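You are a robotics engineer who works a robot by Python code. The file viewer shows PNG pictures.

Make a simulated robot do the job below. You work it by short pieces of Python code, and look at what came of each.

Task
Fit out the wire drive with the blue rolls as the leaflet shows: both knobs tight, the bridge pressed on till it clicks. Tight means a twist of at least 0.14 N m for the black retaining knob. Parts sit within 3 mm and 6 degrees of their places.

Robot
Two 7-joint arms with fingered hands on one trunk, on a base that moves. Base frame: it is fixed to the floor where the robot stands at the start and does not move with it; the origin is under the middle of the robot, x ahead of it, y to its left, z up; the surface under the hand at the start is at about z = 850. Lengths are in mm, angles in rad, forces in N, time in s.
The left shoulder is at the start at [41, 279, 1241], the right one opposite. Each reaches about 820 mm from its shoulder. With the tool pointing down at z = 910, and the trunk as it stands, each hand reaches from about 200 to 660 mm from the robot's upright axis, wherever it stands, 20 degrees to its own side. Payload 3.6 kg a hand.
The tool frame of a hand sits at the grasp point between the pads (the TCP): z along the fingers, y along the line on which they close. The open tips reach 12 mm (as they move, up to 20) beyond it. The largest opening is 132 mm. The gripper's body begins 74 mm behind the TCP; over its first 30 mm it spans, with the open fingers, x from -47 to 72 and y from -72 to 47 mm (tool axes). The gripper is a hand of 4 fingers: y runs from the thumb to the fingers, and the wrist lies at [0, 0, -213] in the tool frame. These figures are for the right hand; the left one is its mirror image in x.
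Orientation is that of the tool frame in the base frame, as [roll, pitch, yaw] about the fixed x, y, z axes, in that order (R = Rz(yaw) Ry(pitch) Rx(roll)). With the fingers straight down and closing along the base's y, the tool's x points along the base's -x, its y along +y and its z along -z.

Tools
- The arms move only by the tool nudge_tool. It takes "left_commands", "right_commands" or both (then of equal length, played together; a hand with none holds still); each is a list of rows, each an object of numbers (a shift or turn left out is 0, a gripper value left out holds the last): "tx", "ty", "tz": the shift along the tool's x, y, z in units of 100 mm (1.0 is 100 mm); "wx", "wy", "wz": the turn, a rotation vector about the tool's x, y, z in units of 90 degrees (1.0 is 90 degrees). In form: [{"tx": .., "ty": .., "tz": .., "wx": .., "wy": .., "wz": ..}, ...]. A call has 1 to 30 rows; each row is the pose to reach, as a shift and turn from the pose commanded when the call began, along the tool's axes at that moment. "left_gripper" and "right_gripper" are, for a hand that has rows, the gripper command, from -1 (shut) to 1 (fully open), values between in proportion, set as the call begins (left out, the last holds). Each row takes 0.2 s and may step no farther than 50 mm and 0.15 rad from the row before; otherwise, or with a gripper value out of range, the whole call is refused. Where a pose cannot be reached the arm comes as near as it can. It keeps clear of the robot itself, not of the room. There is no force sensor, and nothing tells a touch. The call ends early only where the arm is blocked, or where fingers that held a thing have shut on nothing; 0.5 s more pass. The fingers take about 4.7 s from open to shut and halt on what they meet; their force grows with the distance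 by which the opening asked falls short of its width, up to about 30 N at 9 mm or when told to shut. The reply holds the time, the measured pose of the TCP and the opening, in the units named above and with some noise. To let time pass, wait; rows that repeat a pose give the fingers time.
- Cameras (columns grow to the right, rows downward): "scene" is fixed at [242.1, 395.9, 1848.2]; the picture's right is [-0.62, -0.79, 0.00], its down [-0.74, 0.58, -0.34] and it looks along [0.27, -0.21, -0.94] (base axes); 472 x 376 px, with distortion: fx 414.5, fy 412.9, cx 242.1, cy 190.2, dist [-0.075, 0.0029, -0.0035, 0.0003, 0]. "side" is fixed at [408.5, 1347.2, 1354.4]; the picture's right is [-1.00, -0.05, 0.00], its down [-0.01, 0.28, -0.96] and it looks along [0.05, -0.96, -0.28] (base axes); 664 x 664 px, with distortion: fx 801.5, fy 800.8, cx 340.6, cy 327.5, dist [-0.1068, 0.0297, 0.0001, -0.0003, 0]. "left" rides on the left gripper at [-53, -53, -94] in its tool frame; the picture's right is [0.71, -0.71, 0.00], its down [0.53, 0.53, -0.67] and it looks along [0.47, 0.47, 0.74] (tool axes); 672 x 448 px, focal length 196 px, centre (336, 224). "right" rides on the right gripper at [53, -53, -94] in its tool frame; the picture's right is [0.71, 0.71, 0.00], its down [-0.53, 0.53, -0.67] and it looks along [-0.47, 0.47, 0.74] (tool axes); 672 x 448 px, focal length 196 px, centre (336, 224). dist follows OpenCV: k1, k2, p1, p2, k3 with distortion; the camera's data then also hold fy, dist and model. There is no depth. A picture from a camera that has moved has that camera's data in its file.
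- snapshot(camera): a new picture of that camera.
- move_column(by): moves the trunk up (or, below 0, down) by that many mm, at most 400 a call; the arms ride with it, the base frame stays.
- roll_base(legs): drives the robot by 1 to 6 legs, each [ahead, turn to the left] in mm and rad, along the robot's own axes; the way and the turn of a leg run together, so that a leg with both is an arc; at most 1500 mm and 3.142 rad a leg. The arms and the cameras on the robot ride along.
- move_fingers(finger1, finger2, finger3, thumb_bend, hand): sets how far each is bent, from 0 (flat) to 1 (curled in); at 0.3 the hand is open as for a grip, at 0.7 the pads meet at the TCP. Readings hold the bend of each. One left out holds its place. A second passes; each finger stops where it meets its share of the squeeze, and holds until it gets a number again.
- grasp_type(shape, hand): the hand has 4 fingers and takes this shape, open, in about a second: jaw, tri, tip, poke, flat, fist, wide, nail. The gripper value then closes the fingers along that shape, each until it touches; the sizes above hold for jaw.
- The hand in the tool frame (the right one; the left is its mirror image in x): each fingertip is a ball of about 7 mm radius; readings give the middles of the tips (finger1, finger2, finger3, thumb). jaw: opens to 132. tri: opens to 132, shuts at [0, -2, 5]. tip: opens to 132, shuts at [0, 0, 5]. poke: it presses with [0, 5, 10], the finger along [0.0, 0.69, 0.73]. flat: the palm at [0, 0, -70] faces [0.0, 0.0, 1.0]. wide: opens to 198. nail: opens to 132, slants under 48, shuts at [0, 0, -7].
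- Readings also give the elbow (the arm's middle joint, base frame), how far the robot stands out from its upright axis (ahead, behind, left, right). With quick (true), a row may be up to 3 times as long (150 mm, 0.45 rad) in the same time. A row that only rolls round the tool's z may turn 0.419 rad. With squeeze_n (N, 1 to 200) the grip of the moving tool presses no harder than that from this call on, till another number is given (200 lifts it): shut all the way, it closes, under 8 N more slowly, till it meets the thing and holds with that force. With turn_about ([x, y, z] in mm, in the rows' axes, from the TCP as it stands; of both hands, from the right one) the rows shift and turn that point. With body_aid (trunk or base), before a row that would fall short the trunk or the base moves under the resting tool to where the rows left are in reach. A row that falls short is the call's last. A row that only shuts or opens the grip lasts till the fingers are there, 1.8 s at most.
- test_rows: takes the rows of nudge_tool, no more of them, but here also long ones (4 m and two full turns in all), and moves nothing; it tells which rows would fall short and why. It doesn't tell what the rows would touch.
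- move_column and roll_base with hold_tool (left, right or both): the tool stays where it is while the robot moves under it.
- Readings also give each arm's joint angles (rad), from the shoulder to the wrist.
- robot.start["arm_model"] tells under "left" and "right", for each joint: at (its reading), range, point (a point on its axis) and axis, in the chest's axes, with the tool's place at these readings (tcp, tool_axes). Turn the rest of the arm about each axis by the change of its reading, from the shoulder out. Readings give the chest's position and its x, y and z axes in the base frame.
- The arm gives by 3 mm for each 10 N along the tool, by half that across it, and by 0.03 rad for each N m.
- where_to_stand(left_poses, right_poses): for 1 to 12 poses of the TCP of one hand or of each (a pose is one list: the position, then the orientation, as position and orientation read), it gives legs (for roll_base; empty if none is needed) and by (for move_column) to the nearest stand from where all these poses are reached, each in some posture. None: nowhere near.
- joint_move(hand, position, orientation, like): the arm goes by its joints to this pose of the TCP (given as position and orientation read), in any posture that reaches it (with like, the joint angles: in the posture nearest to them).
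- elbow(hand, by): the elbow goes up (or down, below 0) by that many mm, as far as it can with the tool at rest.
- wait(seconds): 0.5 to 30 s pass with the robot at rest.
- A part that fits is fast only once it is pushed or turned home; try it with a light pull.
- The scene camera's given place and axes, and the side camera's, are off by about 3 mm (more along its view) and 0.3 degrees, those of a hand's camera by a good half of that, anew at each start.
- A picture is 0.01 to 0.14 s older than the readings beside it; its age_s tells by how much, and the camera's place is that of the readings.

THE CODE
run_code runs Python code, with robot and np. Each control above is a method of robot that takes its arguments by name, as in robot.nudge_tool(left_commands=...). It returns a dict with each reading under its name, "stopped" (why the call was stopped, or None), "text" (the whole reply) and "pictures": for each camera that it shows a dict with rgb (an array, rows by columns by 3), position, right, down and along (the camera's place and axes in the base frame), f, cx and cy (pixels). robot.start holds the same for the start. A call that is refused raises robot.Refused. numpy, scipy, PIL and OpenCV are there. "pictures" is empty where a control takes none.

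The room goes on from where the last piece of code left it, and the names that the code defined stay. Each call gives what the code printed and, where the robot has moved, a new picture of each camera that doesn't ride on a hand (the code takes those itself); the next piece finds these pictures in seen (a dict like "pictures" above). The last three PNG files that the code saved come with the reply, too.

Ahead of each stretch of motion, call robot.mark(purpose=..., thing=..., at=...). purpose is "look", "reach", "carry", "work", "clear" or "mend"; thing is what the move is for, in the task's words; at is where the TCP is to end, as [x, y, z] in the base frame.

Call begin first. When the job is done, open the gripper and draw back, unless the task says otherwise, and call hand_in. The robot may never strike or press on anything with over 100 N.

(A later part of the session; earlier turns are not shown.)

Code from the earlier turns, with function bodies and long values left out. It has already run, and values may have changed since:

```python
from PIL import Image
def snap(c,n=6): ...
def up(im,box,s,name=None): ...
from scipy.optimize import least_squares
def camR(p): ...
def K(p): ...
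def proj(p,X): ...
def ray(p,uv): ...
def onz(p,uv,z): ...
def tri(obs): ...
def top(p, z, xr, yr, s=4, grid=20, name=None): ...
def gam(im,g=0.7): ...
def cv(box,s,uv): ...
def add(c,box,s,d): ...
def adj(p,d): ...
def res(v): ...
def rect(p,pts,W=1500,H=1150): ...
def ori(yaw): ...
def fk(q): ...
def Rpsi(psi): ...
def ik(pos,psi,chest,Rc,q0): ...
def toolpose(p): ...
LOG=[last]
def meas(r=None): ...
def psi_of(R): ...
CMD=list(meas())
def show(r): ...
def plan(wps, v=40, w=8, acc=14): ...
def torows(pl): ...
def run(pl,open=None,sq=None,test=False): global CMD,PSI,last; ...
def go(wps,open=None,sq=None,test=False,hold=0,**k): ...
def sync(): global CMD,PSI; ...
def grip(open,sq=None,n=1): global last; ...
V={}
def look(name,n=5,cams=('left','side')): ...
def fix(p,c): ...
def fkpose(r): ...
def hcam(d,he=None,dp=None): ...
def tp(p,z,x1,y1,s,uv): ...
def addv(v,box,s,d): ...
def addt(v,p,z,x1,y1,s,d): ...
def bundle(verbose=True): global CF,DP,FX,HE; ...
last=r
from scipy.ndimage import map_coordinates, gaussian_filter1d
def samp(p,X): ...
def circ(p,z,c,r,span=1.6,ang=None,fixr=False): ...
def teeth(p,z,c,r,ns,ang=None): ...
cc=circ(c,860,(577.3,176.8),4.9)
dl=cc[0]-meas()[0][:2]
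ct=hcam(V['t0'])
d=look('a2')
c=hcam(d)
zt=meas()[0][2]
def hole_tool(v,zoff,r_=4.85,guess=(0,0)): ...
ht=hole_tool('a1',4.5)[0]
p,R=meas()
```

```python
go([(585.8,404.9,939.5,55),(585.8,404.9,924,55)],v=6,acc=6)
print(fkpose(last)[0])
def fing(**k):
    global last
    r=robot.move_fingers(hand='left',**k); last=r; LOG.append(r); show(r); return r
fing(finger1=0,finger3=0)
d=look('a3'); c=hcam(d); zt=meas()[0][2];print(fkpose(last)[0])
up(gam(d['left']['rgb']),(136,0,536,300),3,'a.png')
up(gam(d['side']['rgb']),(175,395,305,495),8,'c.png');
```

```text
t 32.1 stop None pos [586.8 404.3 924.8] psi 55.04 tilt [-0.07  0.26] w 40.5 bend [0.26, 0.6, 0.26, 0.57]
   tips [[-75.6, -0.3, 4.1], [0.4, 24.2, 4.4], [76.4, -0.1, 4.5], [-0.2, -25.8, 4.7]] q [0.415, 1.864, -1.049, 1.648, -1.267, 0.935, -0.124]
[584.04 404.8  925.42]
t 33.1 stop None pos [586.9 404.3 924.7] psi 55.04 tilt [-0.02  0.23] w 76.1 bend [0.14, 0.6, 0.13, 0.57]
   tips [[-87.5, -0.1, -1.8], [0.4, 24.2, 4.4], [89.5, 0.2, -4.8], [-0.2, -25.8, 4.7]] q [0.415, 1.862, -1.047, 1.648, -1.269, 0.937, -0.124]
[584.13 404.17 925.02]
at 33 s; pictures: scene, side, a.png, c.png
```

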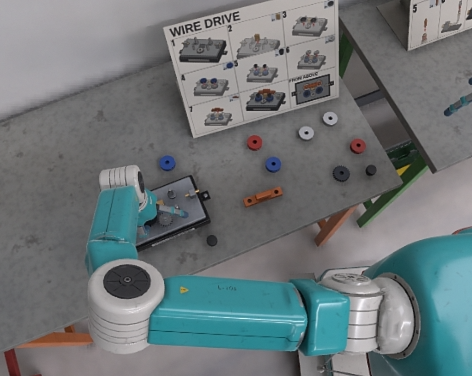

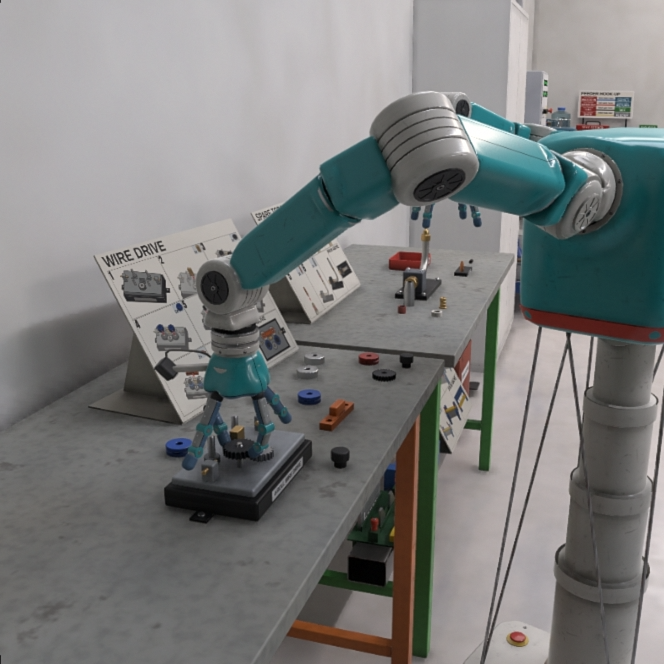

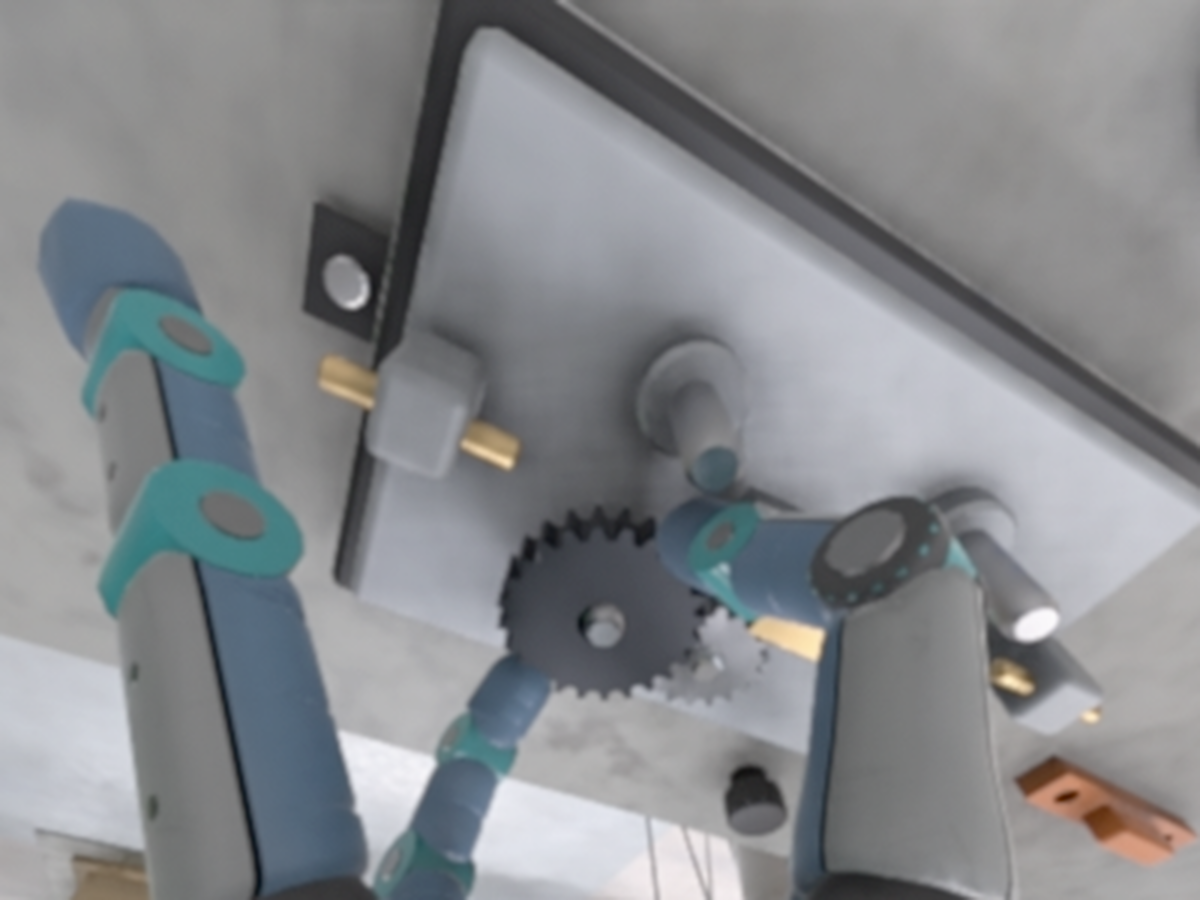

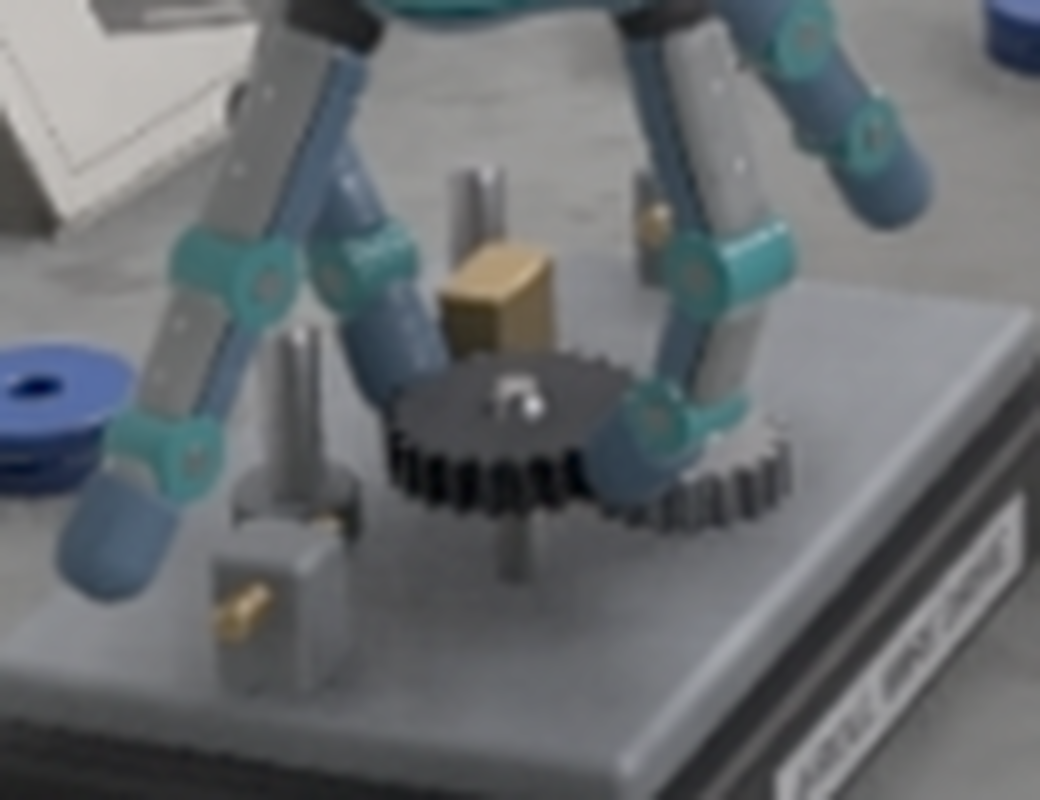

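```python
go([(585.8,404.6,902.3,55)],v=6,acc=6)
d=look('a4'); c=hcam(d); zt=meas()[0][2];print(fkpose(last)[0])
up(gam(d['left']['rgb']),(236,100,436,280),6,'a.png')
up(gam(d['side']['rgb']),(175,395,305,495),8,'c.png');
```

```text
t 34.4 stop None pos [587.  403.3 904. ] psi 55.04 tilt [0.07 0.16] w 76.4 bend [0.14, 0.6, 0.12, 0.57]
   tips [[-87.5, -0.1, -1.8], [0.4, 24.2, 4.4], [91.1, 0.0, -5.7], [-0.2, -25.8, 4.7]] q [0.401, 1.817, -1.059, 1.627, -1.3, 0.908, -0.112]
[583.47 403.31 904.46]
at 34 s; pictures: scene, side, a.png, c.png
```

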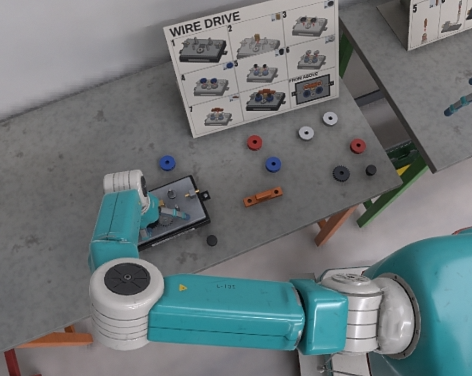

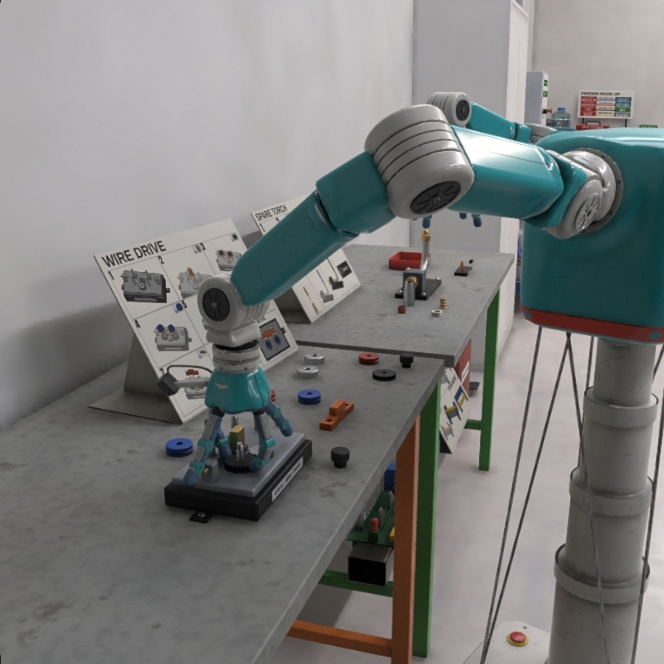

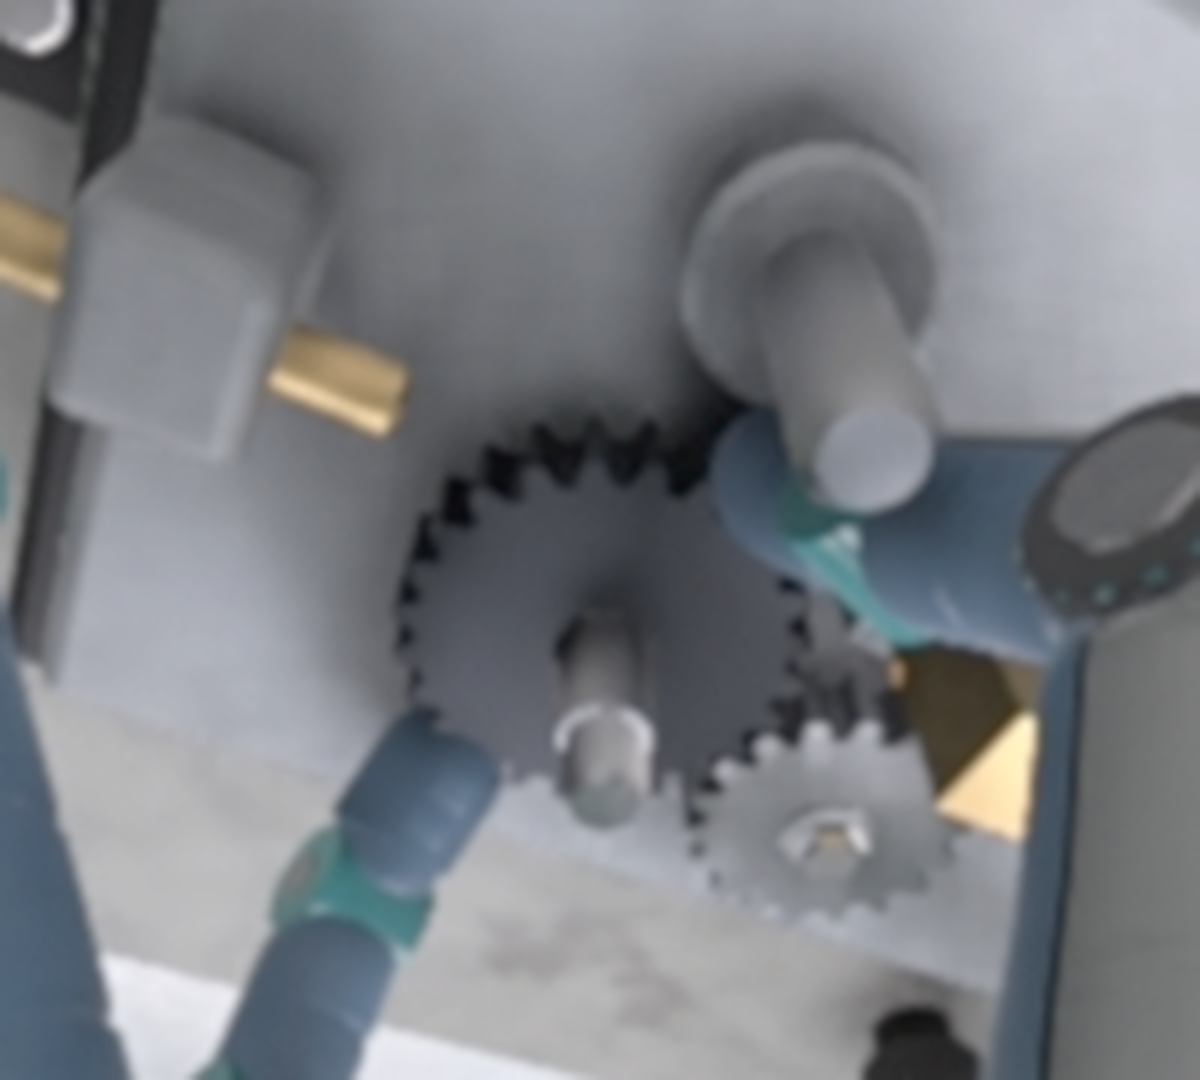

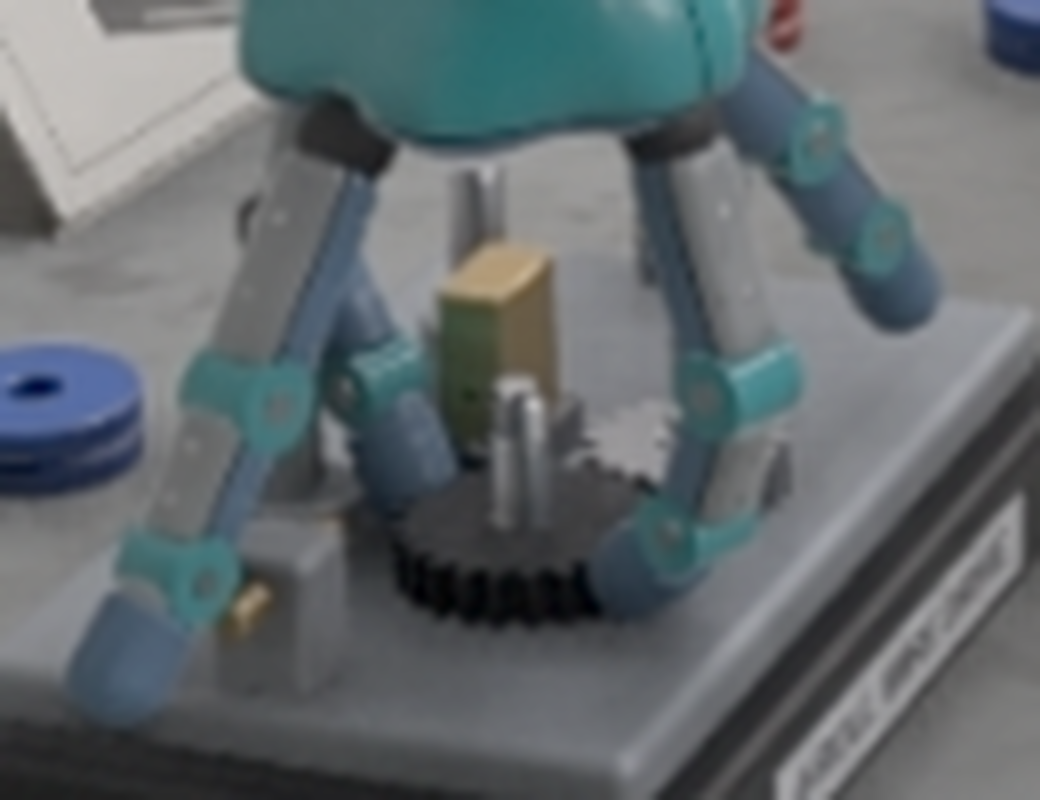

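```python
robot.mark(purpose='clear',thing='black gear',at=[586,404,950])
grip(49)
```

```text
t 35.7 stop None pos [584.7 403.7 902.2] psi 55.04 tilt [-0.02  0.23] w 48.9 bend [0.16, 0.57, 0.13, 0.55]
   tips [[-85.4, 0.2, -0.8], [0.4, 29.6, 3.9], [88.2, -0.5, -2.5], [0.1, -29.8, 3.8]] q [0.4, 1.817, -1.059, 1.627, -1.302, 0.906, -0.112]
at 36 s; pictures: scene, side
```

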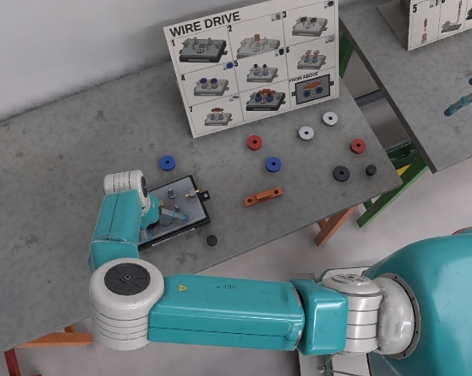

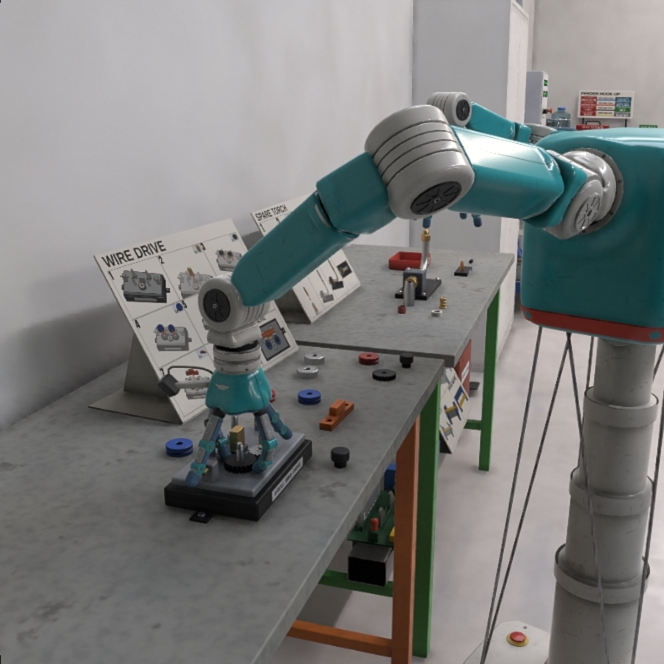

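```python
ph=teeth(CF['right'],860,FX['gear2'],20.6,[24])[0][2]
pp=75+((99+ph-5.8)-75)%15; print(ph,pp)
robot.mark(purpose='reach',thing='black gear',at=[398,-58,863])
w=[(585.8,404.6,975,55),(420,0,945,pp),(398.3,-57.3,895,pp)]
go(w,test=True)
```

```text
2.68 80.88000000000001
18 every row is in reach
left fingertips at the last pose, as now bent (base frame): [[412.0, 26.0, 895.0], [370.0, -54.0, 890.0], [385.0, -145.0, 897.0], [427.0, -63.0, 890.0]]
at 36 s; pictures: scene, side
```

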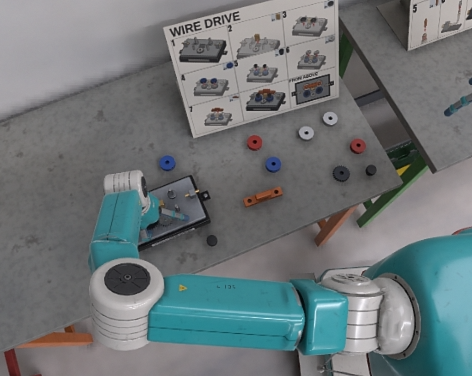

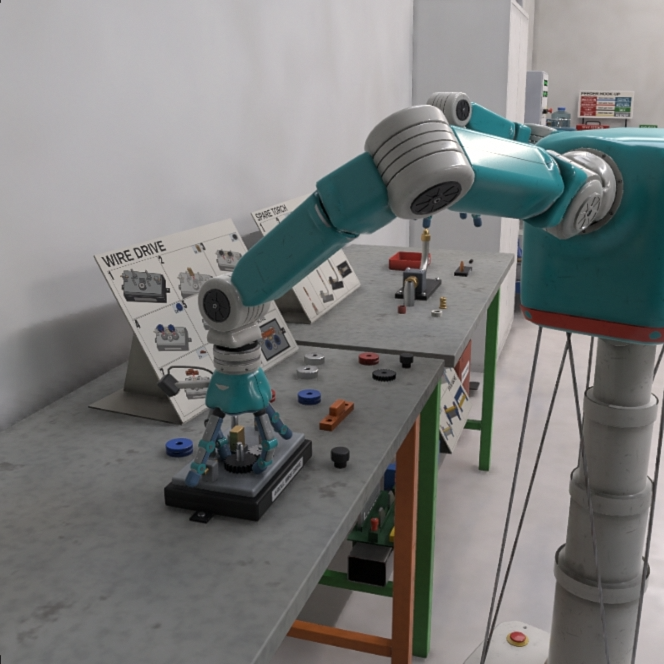

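```python
go(w)
d=look('b0'); c=hcam(d)
cc=circ(c,860,FX['gear2'],4.9,span=2.2);print(cc,teeth(c,860,cc[0],20.6,[24]),fkpose(last)[0],toolpose(d['left'])[0])
up(gam(d['left']['rgb']),(0,0,672,448),2,'a.png')
Image.fromarray(gam(top(c,860,(365,430),(-90,-25),10,5))).save('b.png')
up(gam(d['side']['rgb']),(175,395,305,495),8,'c.png');
```

```text
t 39.8 stop None pos [398.6 -59.9 896.6] psi 80.94 tilt [0.08 0.28] w 48.0 bend [0.05, 0.55, 0.05, 0.55]
   tips [[-95.2, 0.4, -8.7], [0.0, 31.4, 6.1], [97.3, 0.2, -9.7], [0.7, -31.0, 5.2]] q [0.991, 0.721, -1.141, 1.897, -1.962, 1.583, 1.742]
(array([398.01, -58.35]), np.float64(4.79), 0.0) [(24, np.float64(6.39), np.float64(2.68))] [398.45 -59.11 898.87] [398.53 -58.56 895.47]
at 40 s; pictures: scene, side, a.png, b.png, c.png
```

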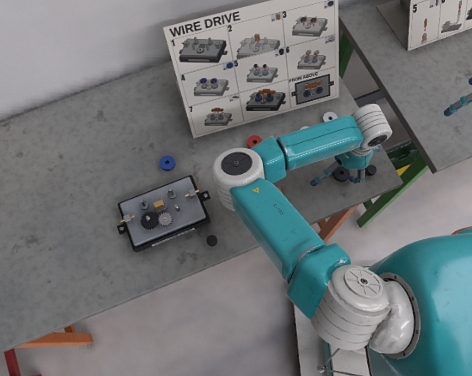

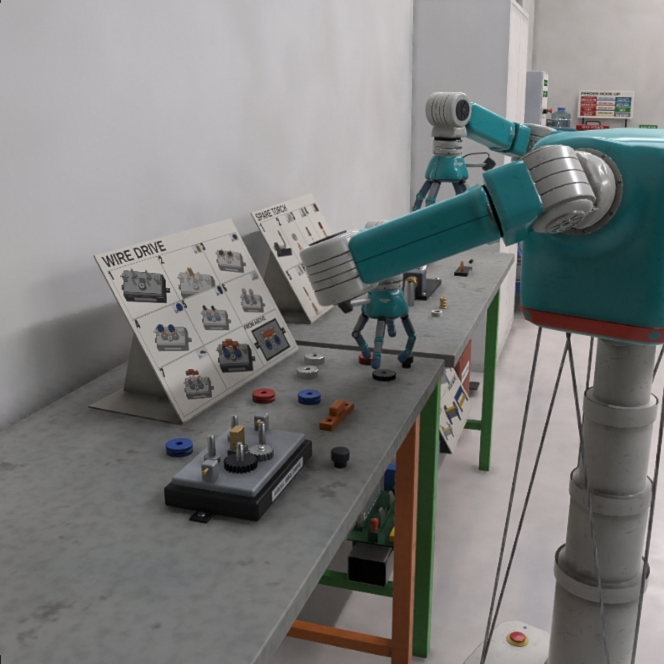

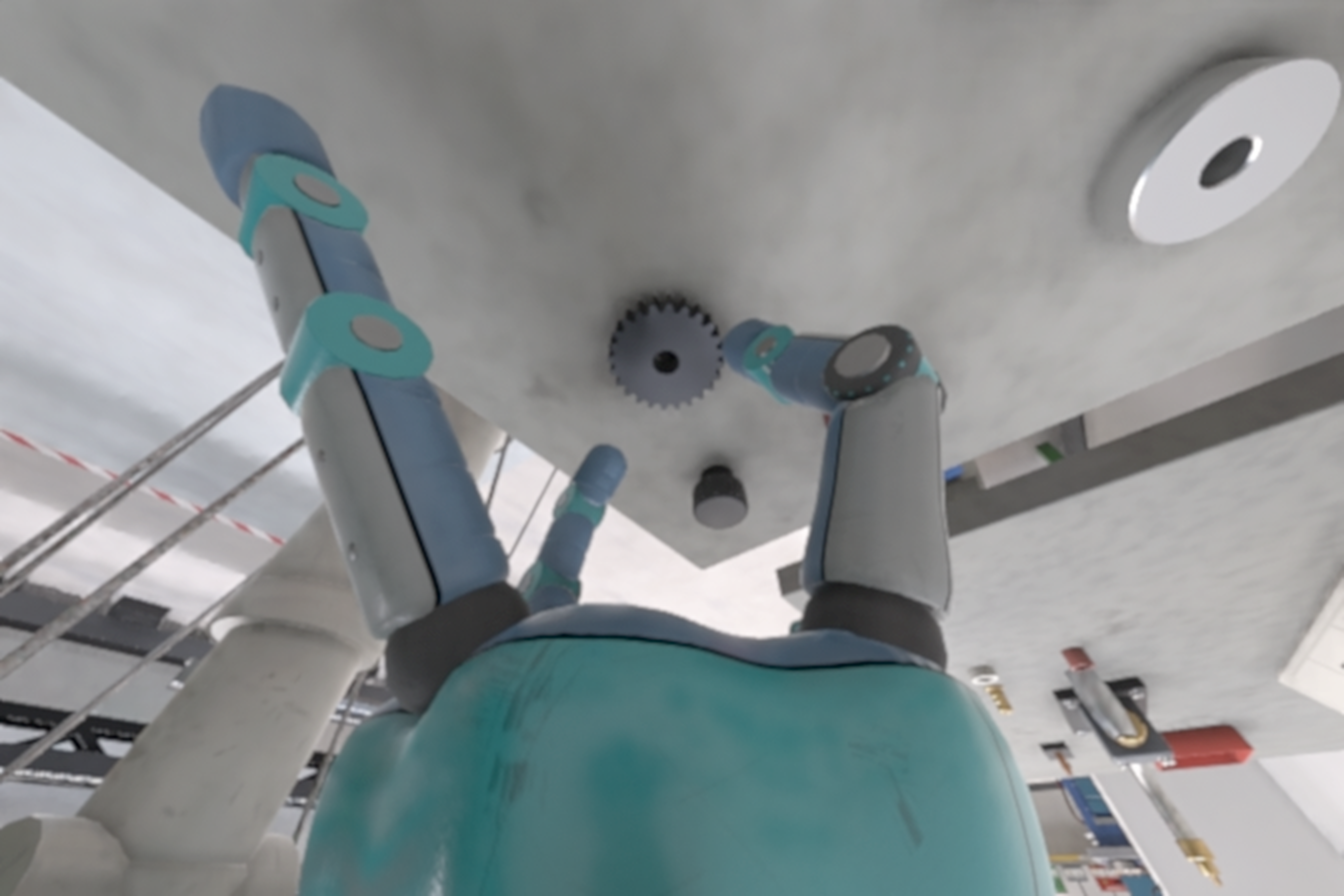

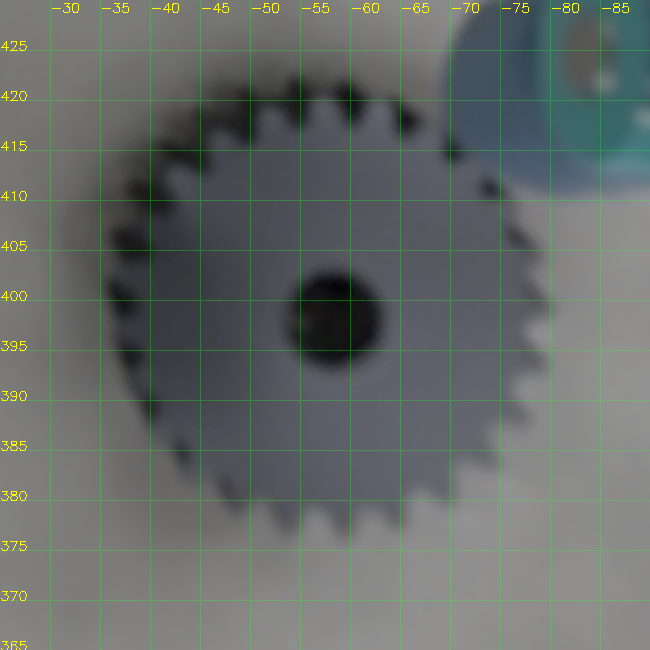

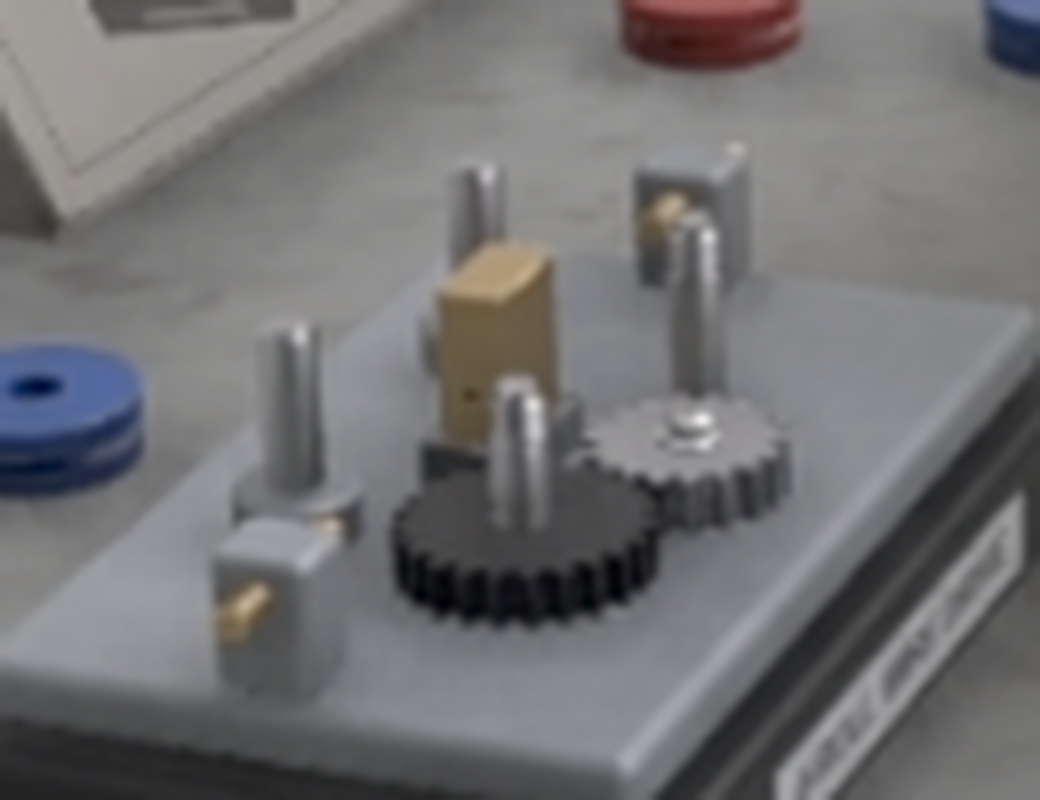

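```python
dl=cc[0]-meas()[0][:2]
go([(*(CMD[0][:2]+dl*.8),862.2,pp)],open=54)
grip(33,sq=10)
d=look('b1'); c=hcam(d); cc=circ(c,860,cc[0],4.9);print(cc,teeth(c,860,cc[0],20.6,[24]),fkpose(last)[0],toolpose(d['left'])[0])
up(gam(d['left']['rgb']),(236,130,436,290),6,'a.png');
```

```text
t 40.8 stop None pos [396.4 -56.6 863.2] psi 80.82 tilt [0.06 0.16] w 53.7 bend [0.05, 0.54, 0.05, 0.54]
   tips [[-95.2, 0.4, -8.7], [0.3, 33.7, 4.9], [97.3, 0.2, -9.7], [0.1, -33.7, 4.5]] q [0.942, 0.703, -1.18, 1.857, -2.025, 1.529, 1.721]
t 41.9 stop None pos [397.4 -56.8 862.7] psi 80.82 tilt [0.06 0.16] w 42.6 bend [0.18, 0.6, 0.16, 0.57]
   tips [[-85.5, 0.0, -0.6], [-0.1, 25.1, 4.2], [86.2, -0.6, -0.9], [0.1, -25.4, 3.4]] q [0.941, 0.702, -1.182, 1.857, -2.028, 1.527, 1.721]
(array([397.56, -58.25]), np.float64(4.78), 0.07) [(24, np.float64(6.21), np.float64(3.95))] [396.73 -55.95 864.5 ] [398.52 -56.48 861.35]
at 42 s; pictures: scene, side, a.png
```

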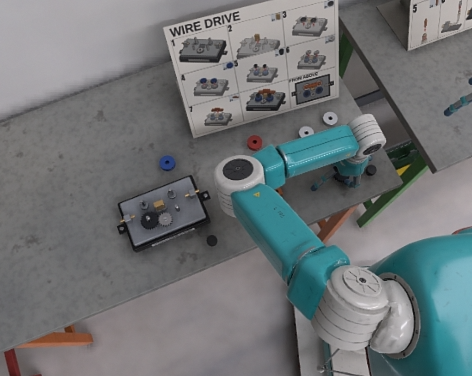

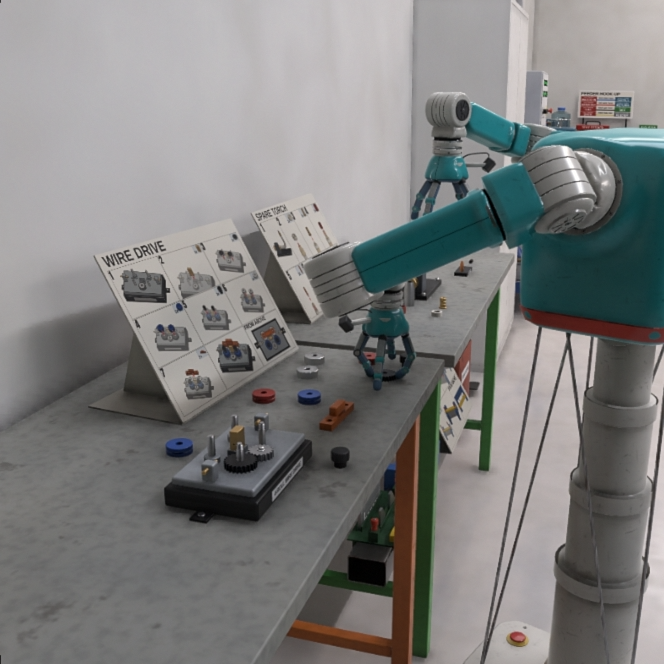

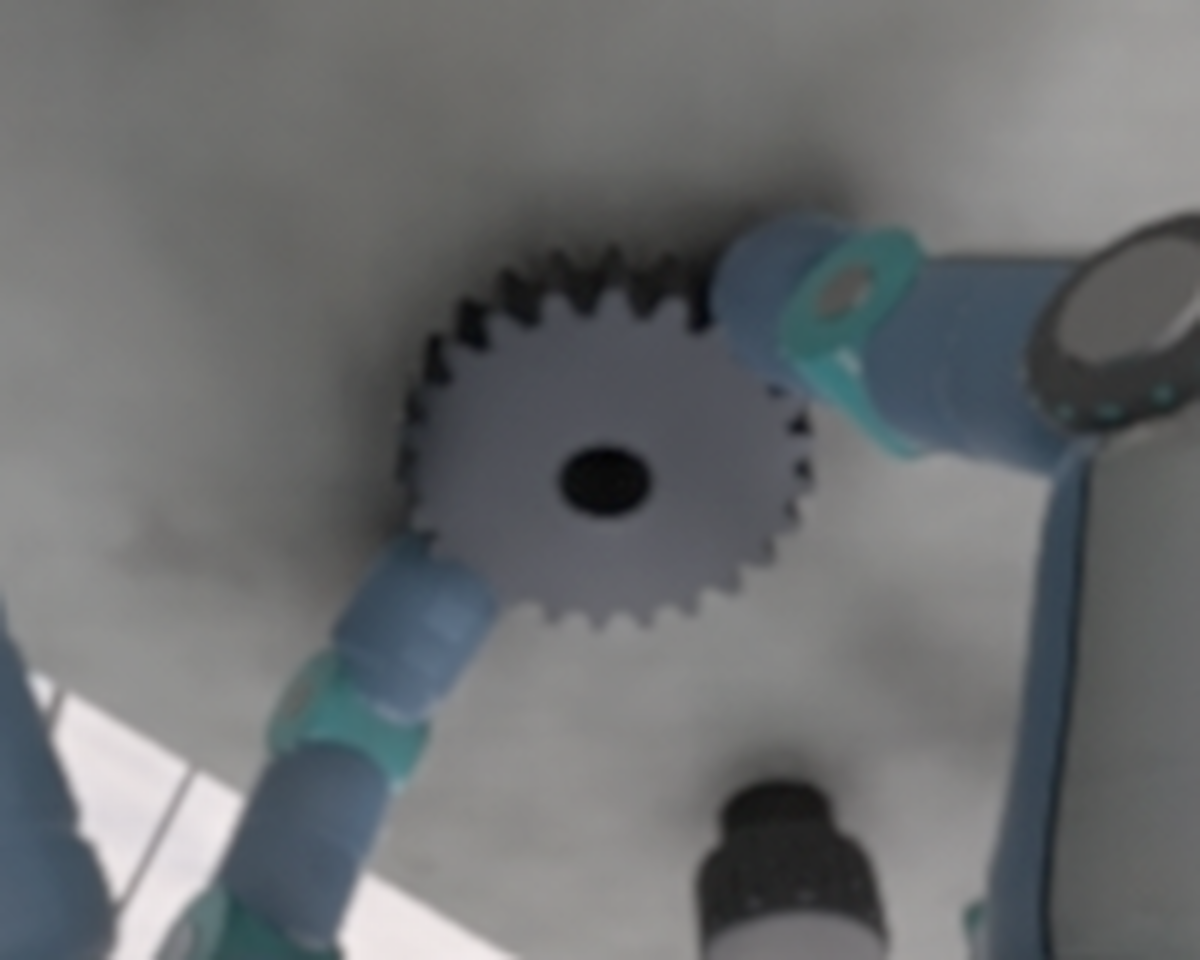

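```python
ht=hole_tool('b1',2.9,guess=(0,-1.4))[0];print(ht)
robot.mark(purpose='carry',thing='black gear',at=[567,335,901])
go([(CMD[0][0],CMD[0][1],925,pp),(530,240,960,93),(566.4,335.2,962,97.7),(566.4,335.2,945,97.7)])
d=look('b2'); c=hcam(d); p,R=meas()
print('hole',p+R@(ht+[0,0,10]),hole_tool('b2',2.9,guess=(.5,-1.3)),fkpose(last)[0],toolpose(d['left'])[0])
print('base',circ(c,888,(567.5,333.5),4.5,span=1.6,ang=np.arange(-10,111,4),fixr=True),'shR',circ(c,898,(608,322.5),11,span=1.6),'shL',circ(c,898,(626.3,392.3),11,span=1.6))
up(gam(d['left']['rgb']),(136,0,536,300),3,'a.png')
Image.fromarray(gam(np.hstack([top(c,888,(548,588),(314,354),16,5),top(c,924,(555,635),(305,415),8,10)]))).save('b.png')
up(gam(d['side']['rgb']),(215,375,305,465),10,'c.png');
```

```text
[ 1.52 -0.28  2.9 ]
t 45.5 stop None pos [566.8 334.2 945.2] psi 97.44 tilt [-0.28  0.14] w 42.5 bend [0.27, 0.6, 0.24, 0.57]
   tips [[-75.3, -0.7, 4.0], [-0.1, 25.1, 4.2], [79.2, 0.1, 2.5], [0.1, -25.4, 3.4]] q [0.443, 1.854, -0.932, 1.843, -1.398, 1.028, 0.892]
hole [567.21 332.76 932.3 ] (array([ 1.08, -0.51,  2.89]), (np.float64(5.03), 0.08)) [566.42 334.84 946.32] [566.18 336.74 943.75]
base (array([568.56, 331.41]), np.float64(4.5), 0.09) shR (array([608.91, 321.01]), np.float64(10.62), 0.28) shL (array([626.88, 390.67]), np.float64(10.98), 0.08)
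at 46 s; pictures: scene, side, a.png, b.png, c.png
```

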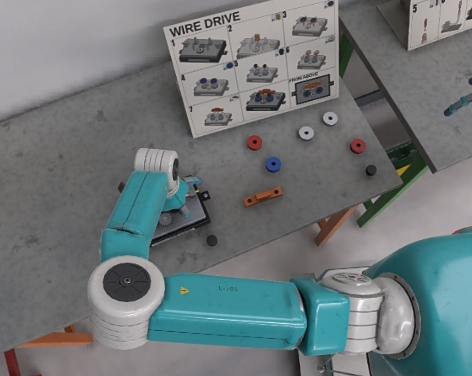

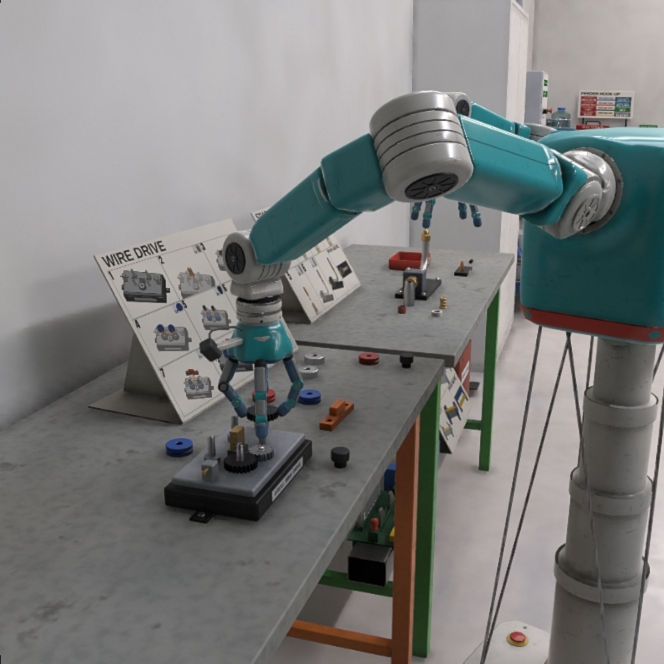

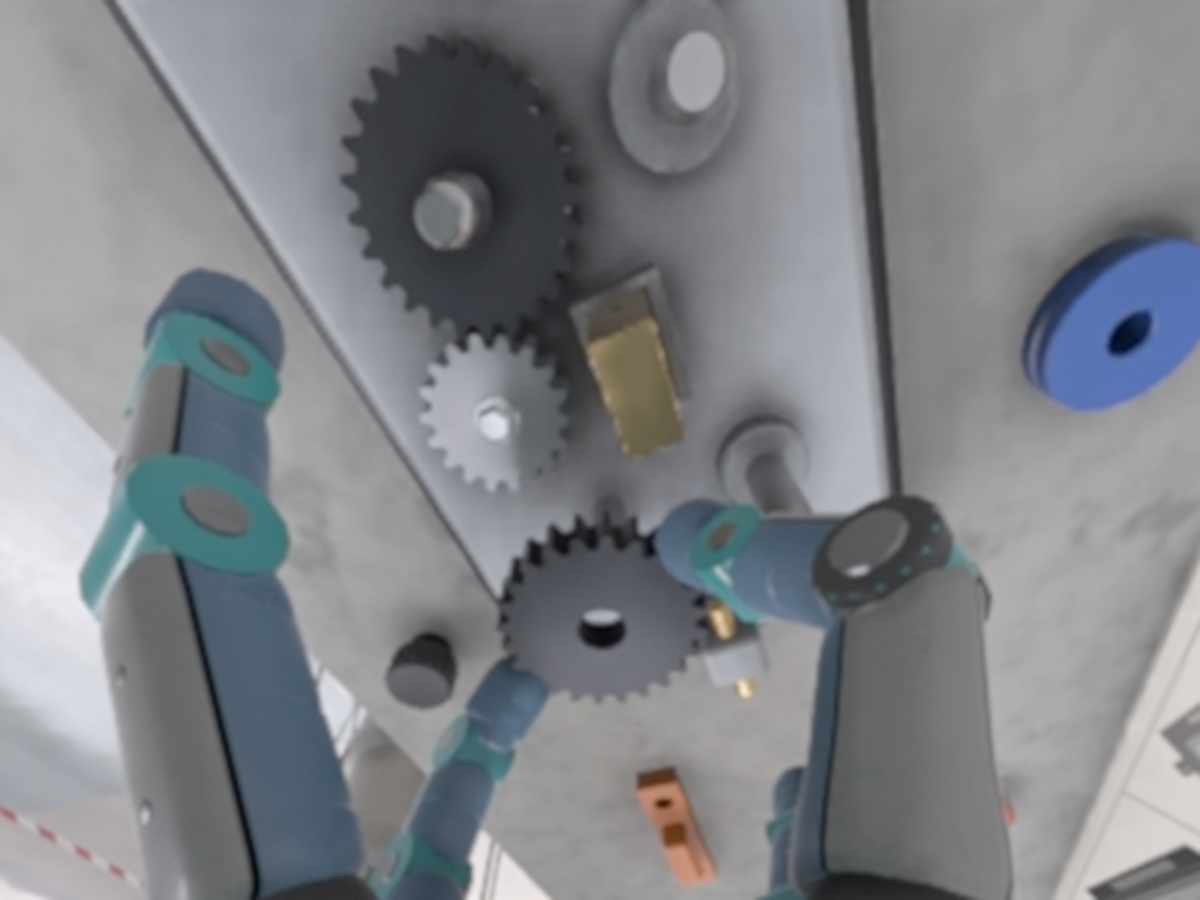

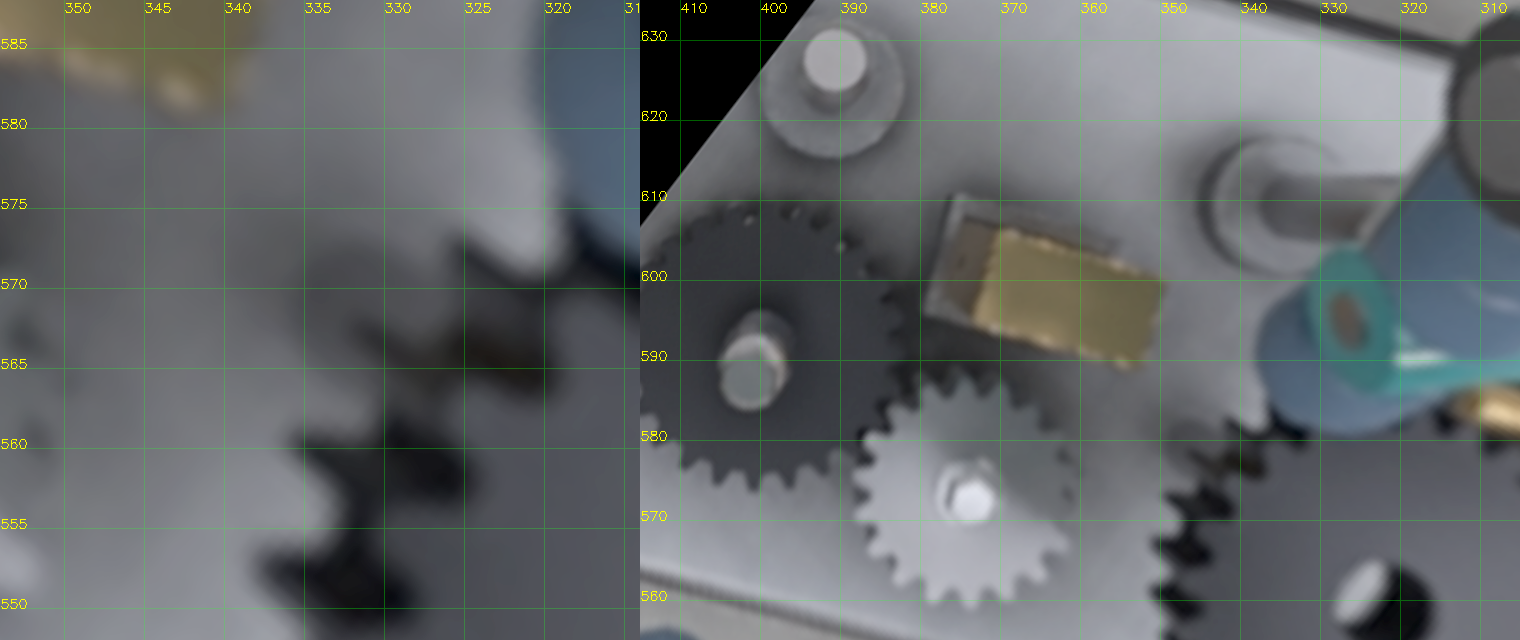

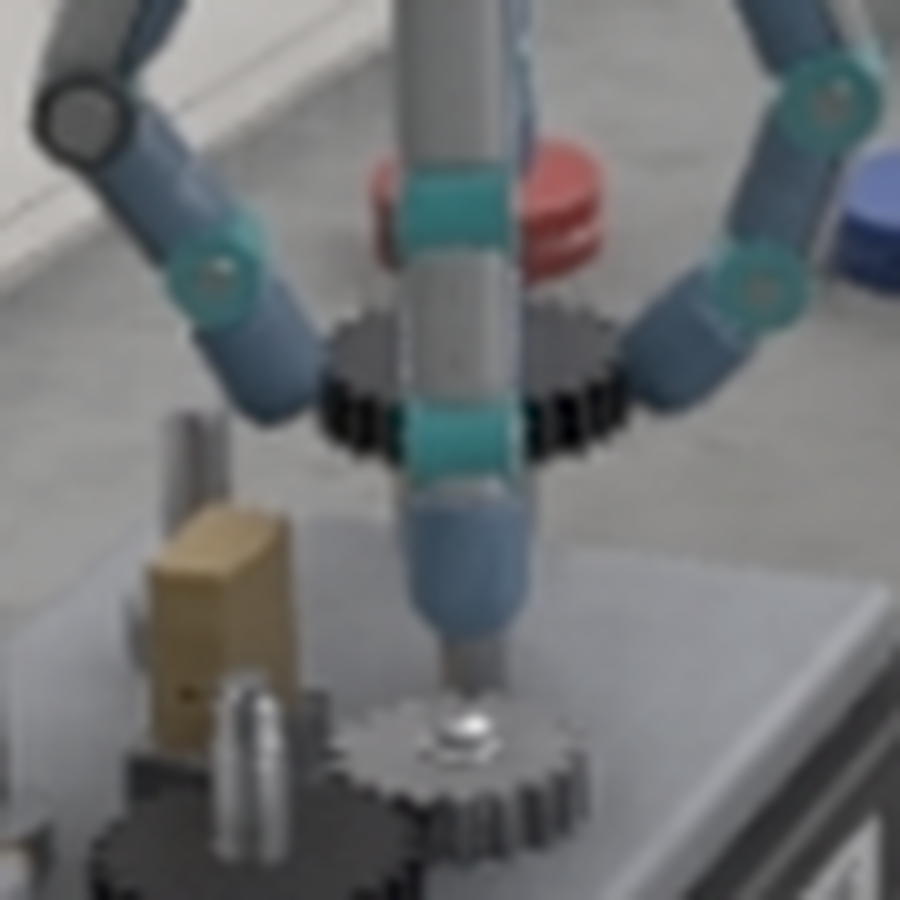

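```python
go([(567.9,333.8,938.5,97.7),(567.9,333.8,922,97.7)],v=6,acc=6)
print(fkpose(last)[0])
d=look('b3',3); print(hole_tool('b3',2.9,guess=(.5,-1.3)))
up(gam(d['left']['rgb']),(236,100,436,280),6,'a.png');
```

```text
t 46.9 stop None pos [568.  333.1 921.6] psi 97.44 tilt [-0.17  0.15] w 42.5 bend [0.27, 0.6, 0.24, 0.57]
   tips [[-75.3, -0.7, 4.0], [-0.1, 25.1, 4.2], [79.2, 0.1, 2.5], [0.1, -25.4, 3.4]] q [0.429, 1.798, -0.946, 1.813, -1.445, 1.005, 0.906]
[569.13 333.25 923.43]
(array([1.74, 0.82, 2.9 ]), (np.float64(4.44), 0.53))
at 47 s; pictures: scene, side, a.png
```

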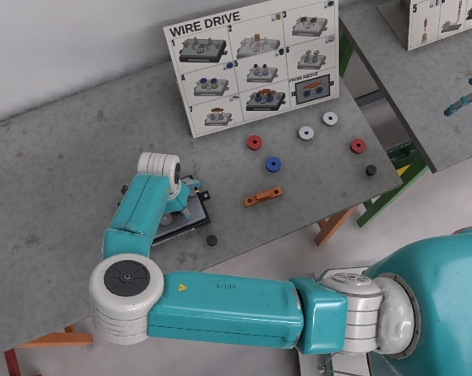

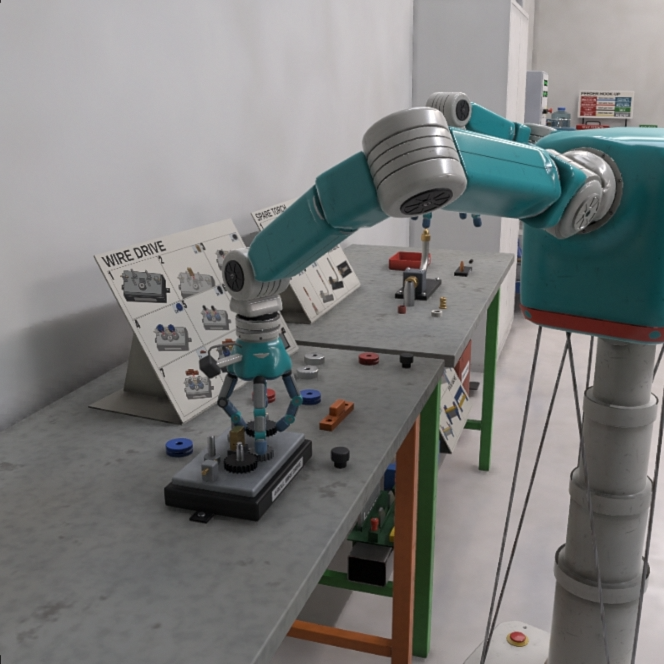

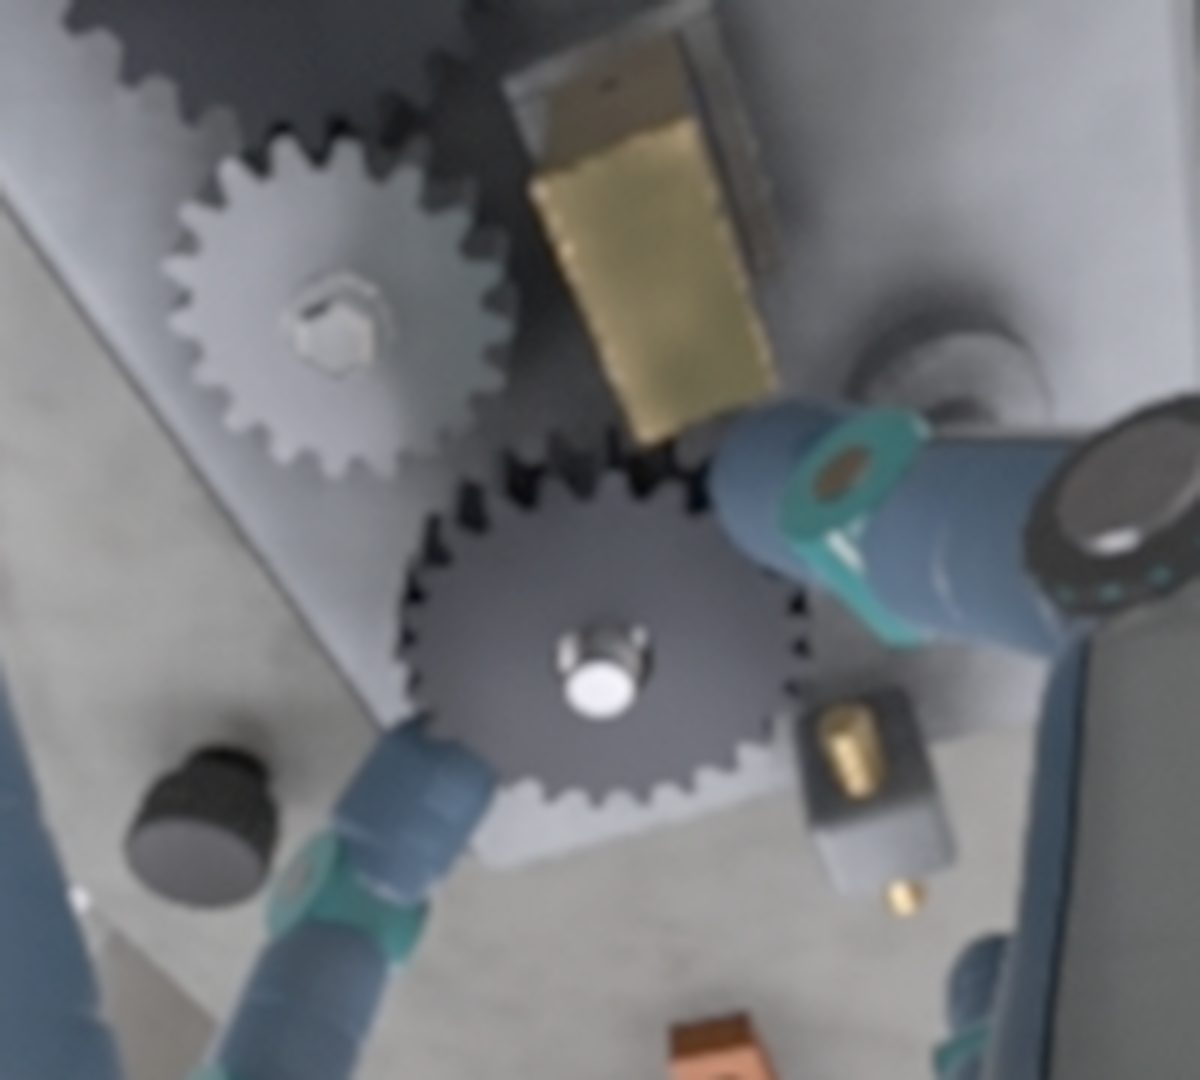

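```python
fing(finger1=0,finger3=0)
go([(567.6,334.0,900.8,97.7)],v=6,acc=6)
d=look('b4',3); print(fkpose(last)[0])
up(gam(d['left']['rgb']),(236,100,436,280),6,'a.png')
up(gam(d['side']['rgb']),(175,395,305,495),8,'c.png');
```

```text
t 47.9 stop None pos [567.9 333.  921.7] psi 97.44 tilt [-0.17  0.15] w 80.6 bend [0.11, 0.59, 0.16, 0.58]
   tips [[-91.0, 0.1, -6.0], [-0.1, 25.1, 4.2], [86.5, 0.8, -1.5], [0.0, -26.5, 5.0]] q [0.429, 1.799, -0.946, 1.815, -1.445, 1.007, 0.906]
t 49.1 stop None pos [568.  333.7 901.6] psi 97.44 tilt [-0.18  0.21] w 82.5 bend [0.09, 0.59, 0.15, 0.58]
   tips [[-92.5, -0.4, -6.9], [-0.1, 25.1, 4.2], [87.7, -0.2, -2.8], [0.1, -26.5, 4.2]] q [0.415, 1.751, -0.958, 1.789, -1.487, 0.988, 0.92]
[568.79 332.85 903.51]
at 49 s; pictures: scene, side, a.png, c.png
```

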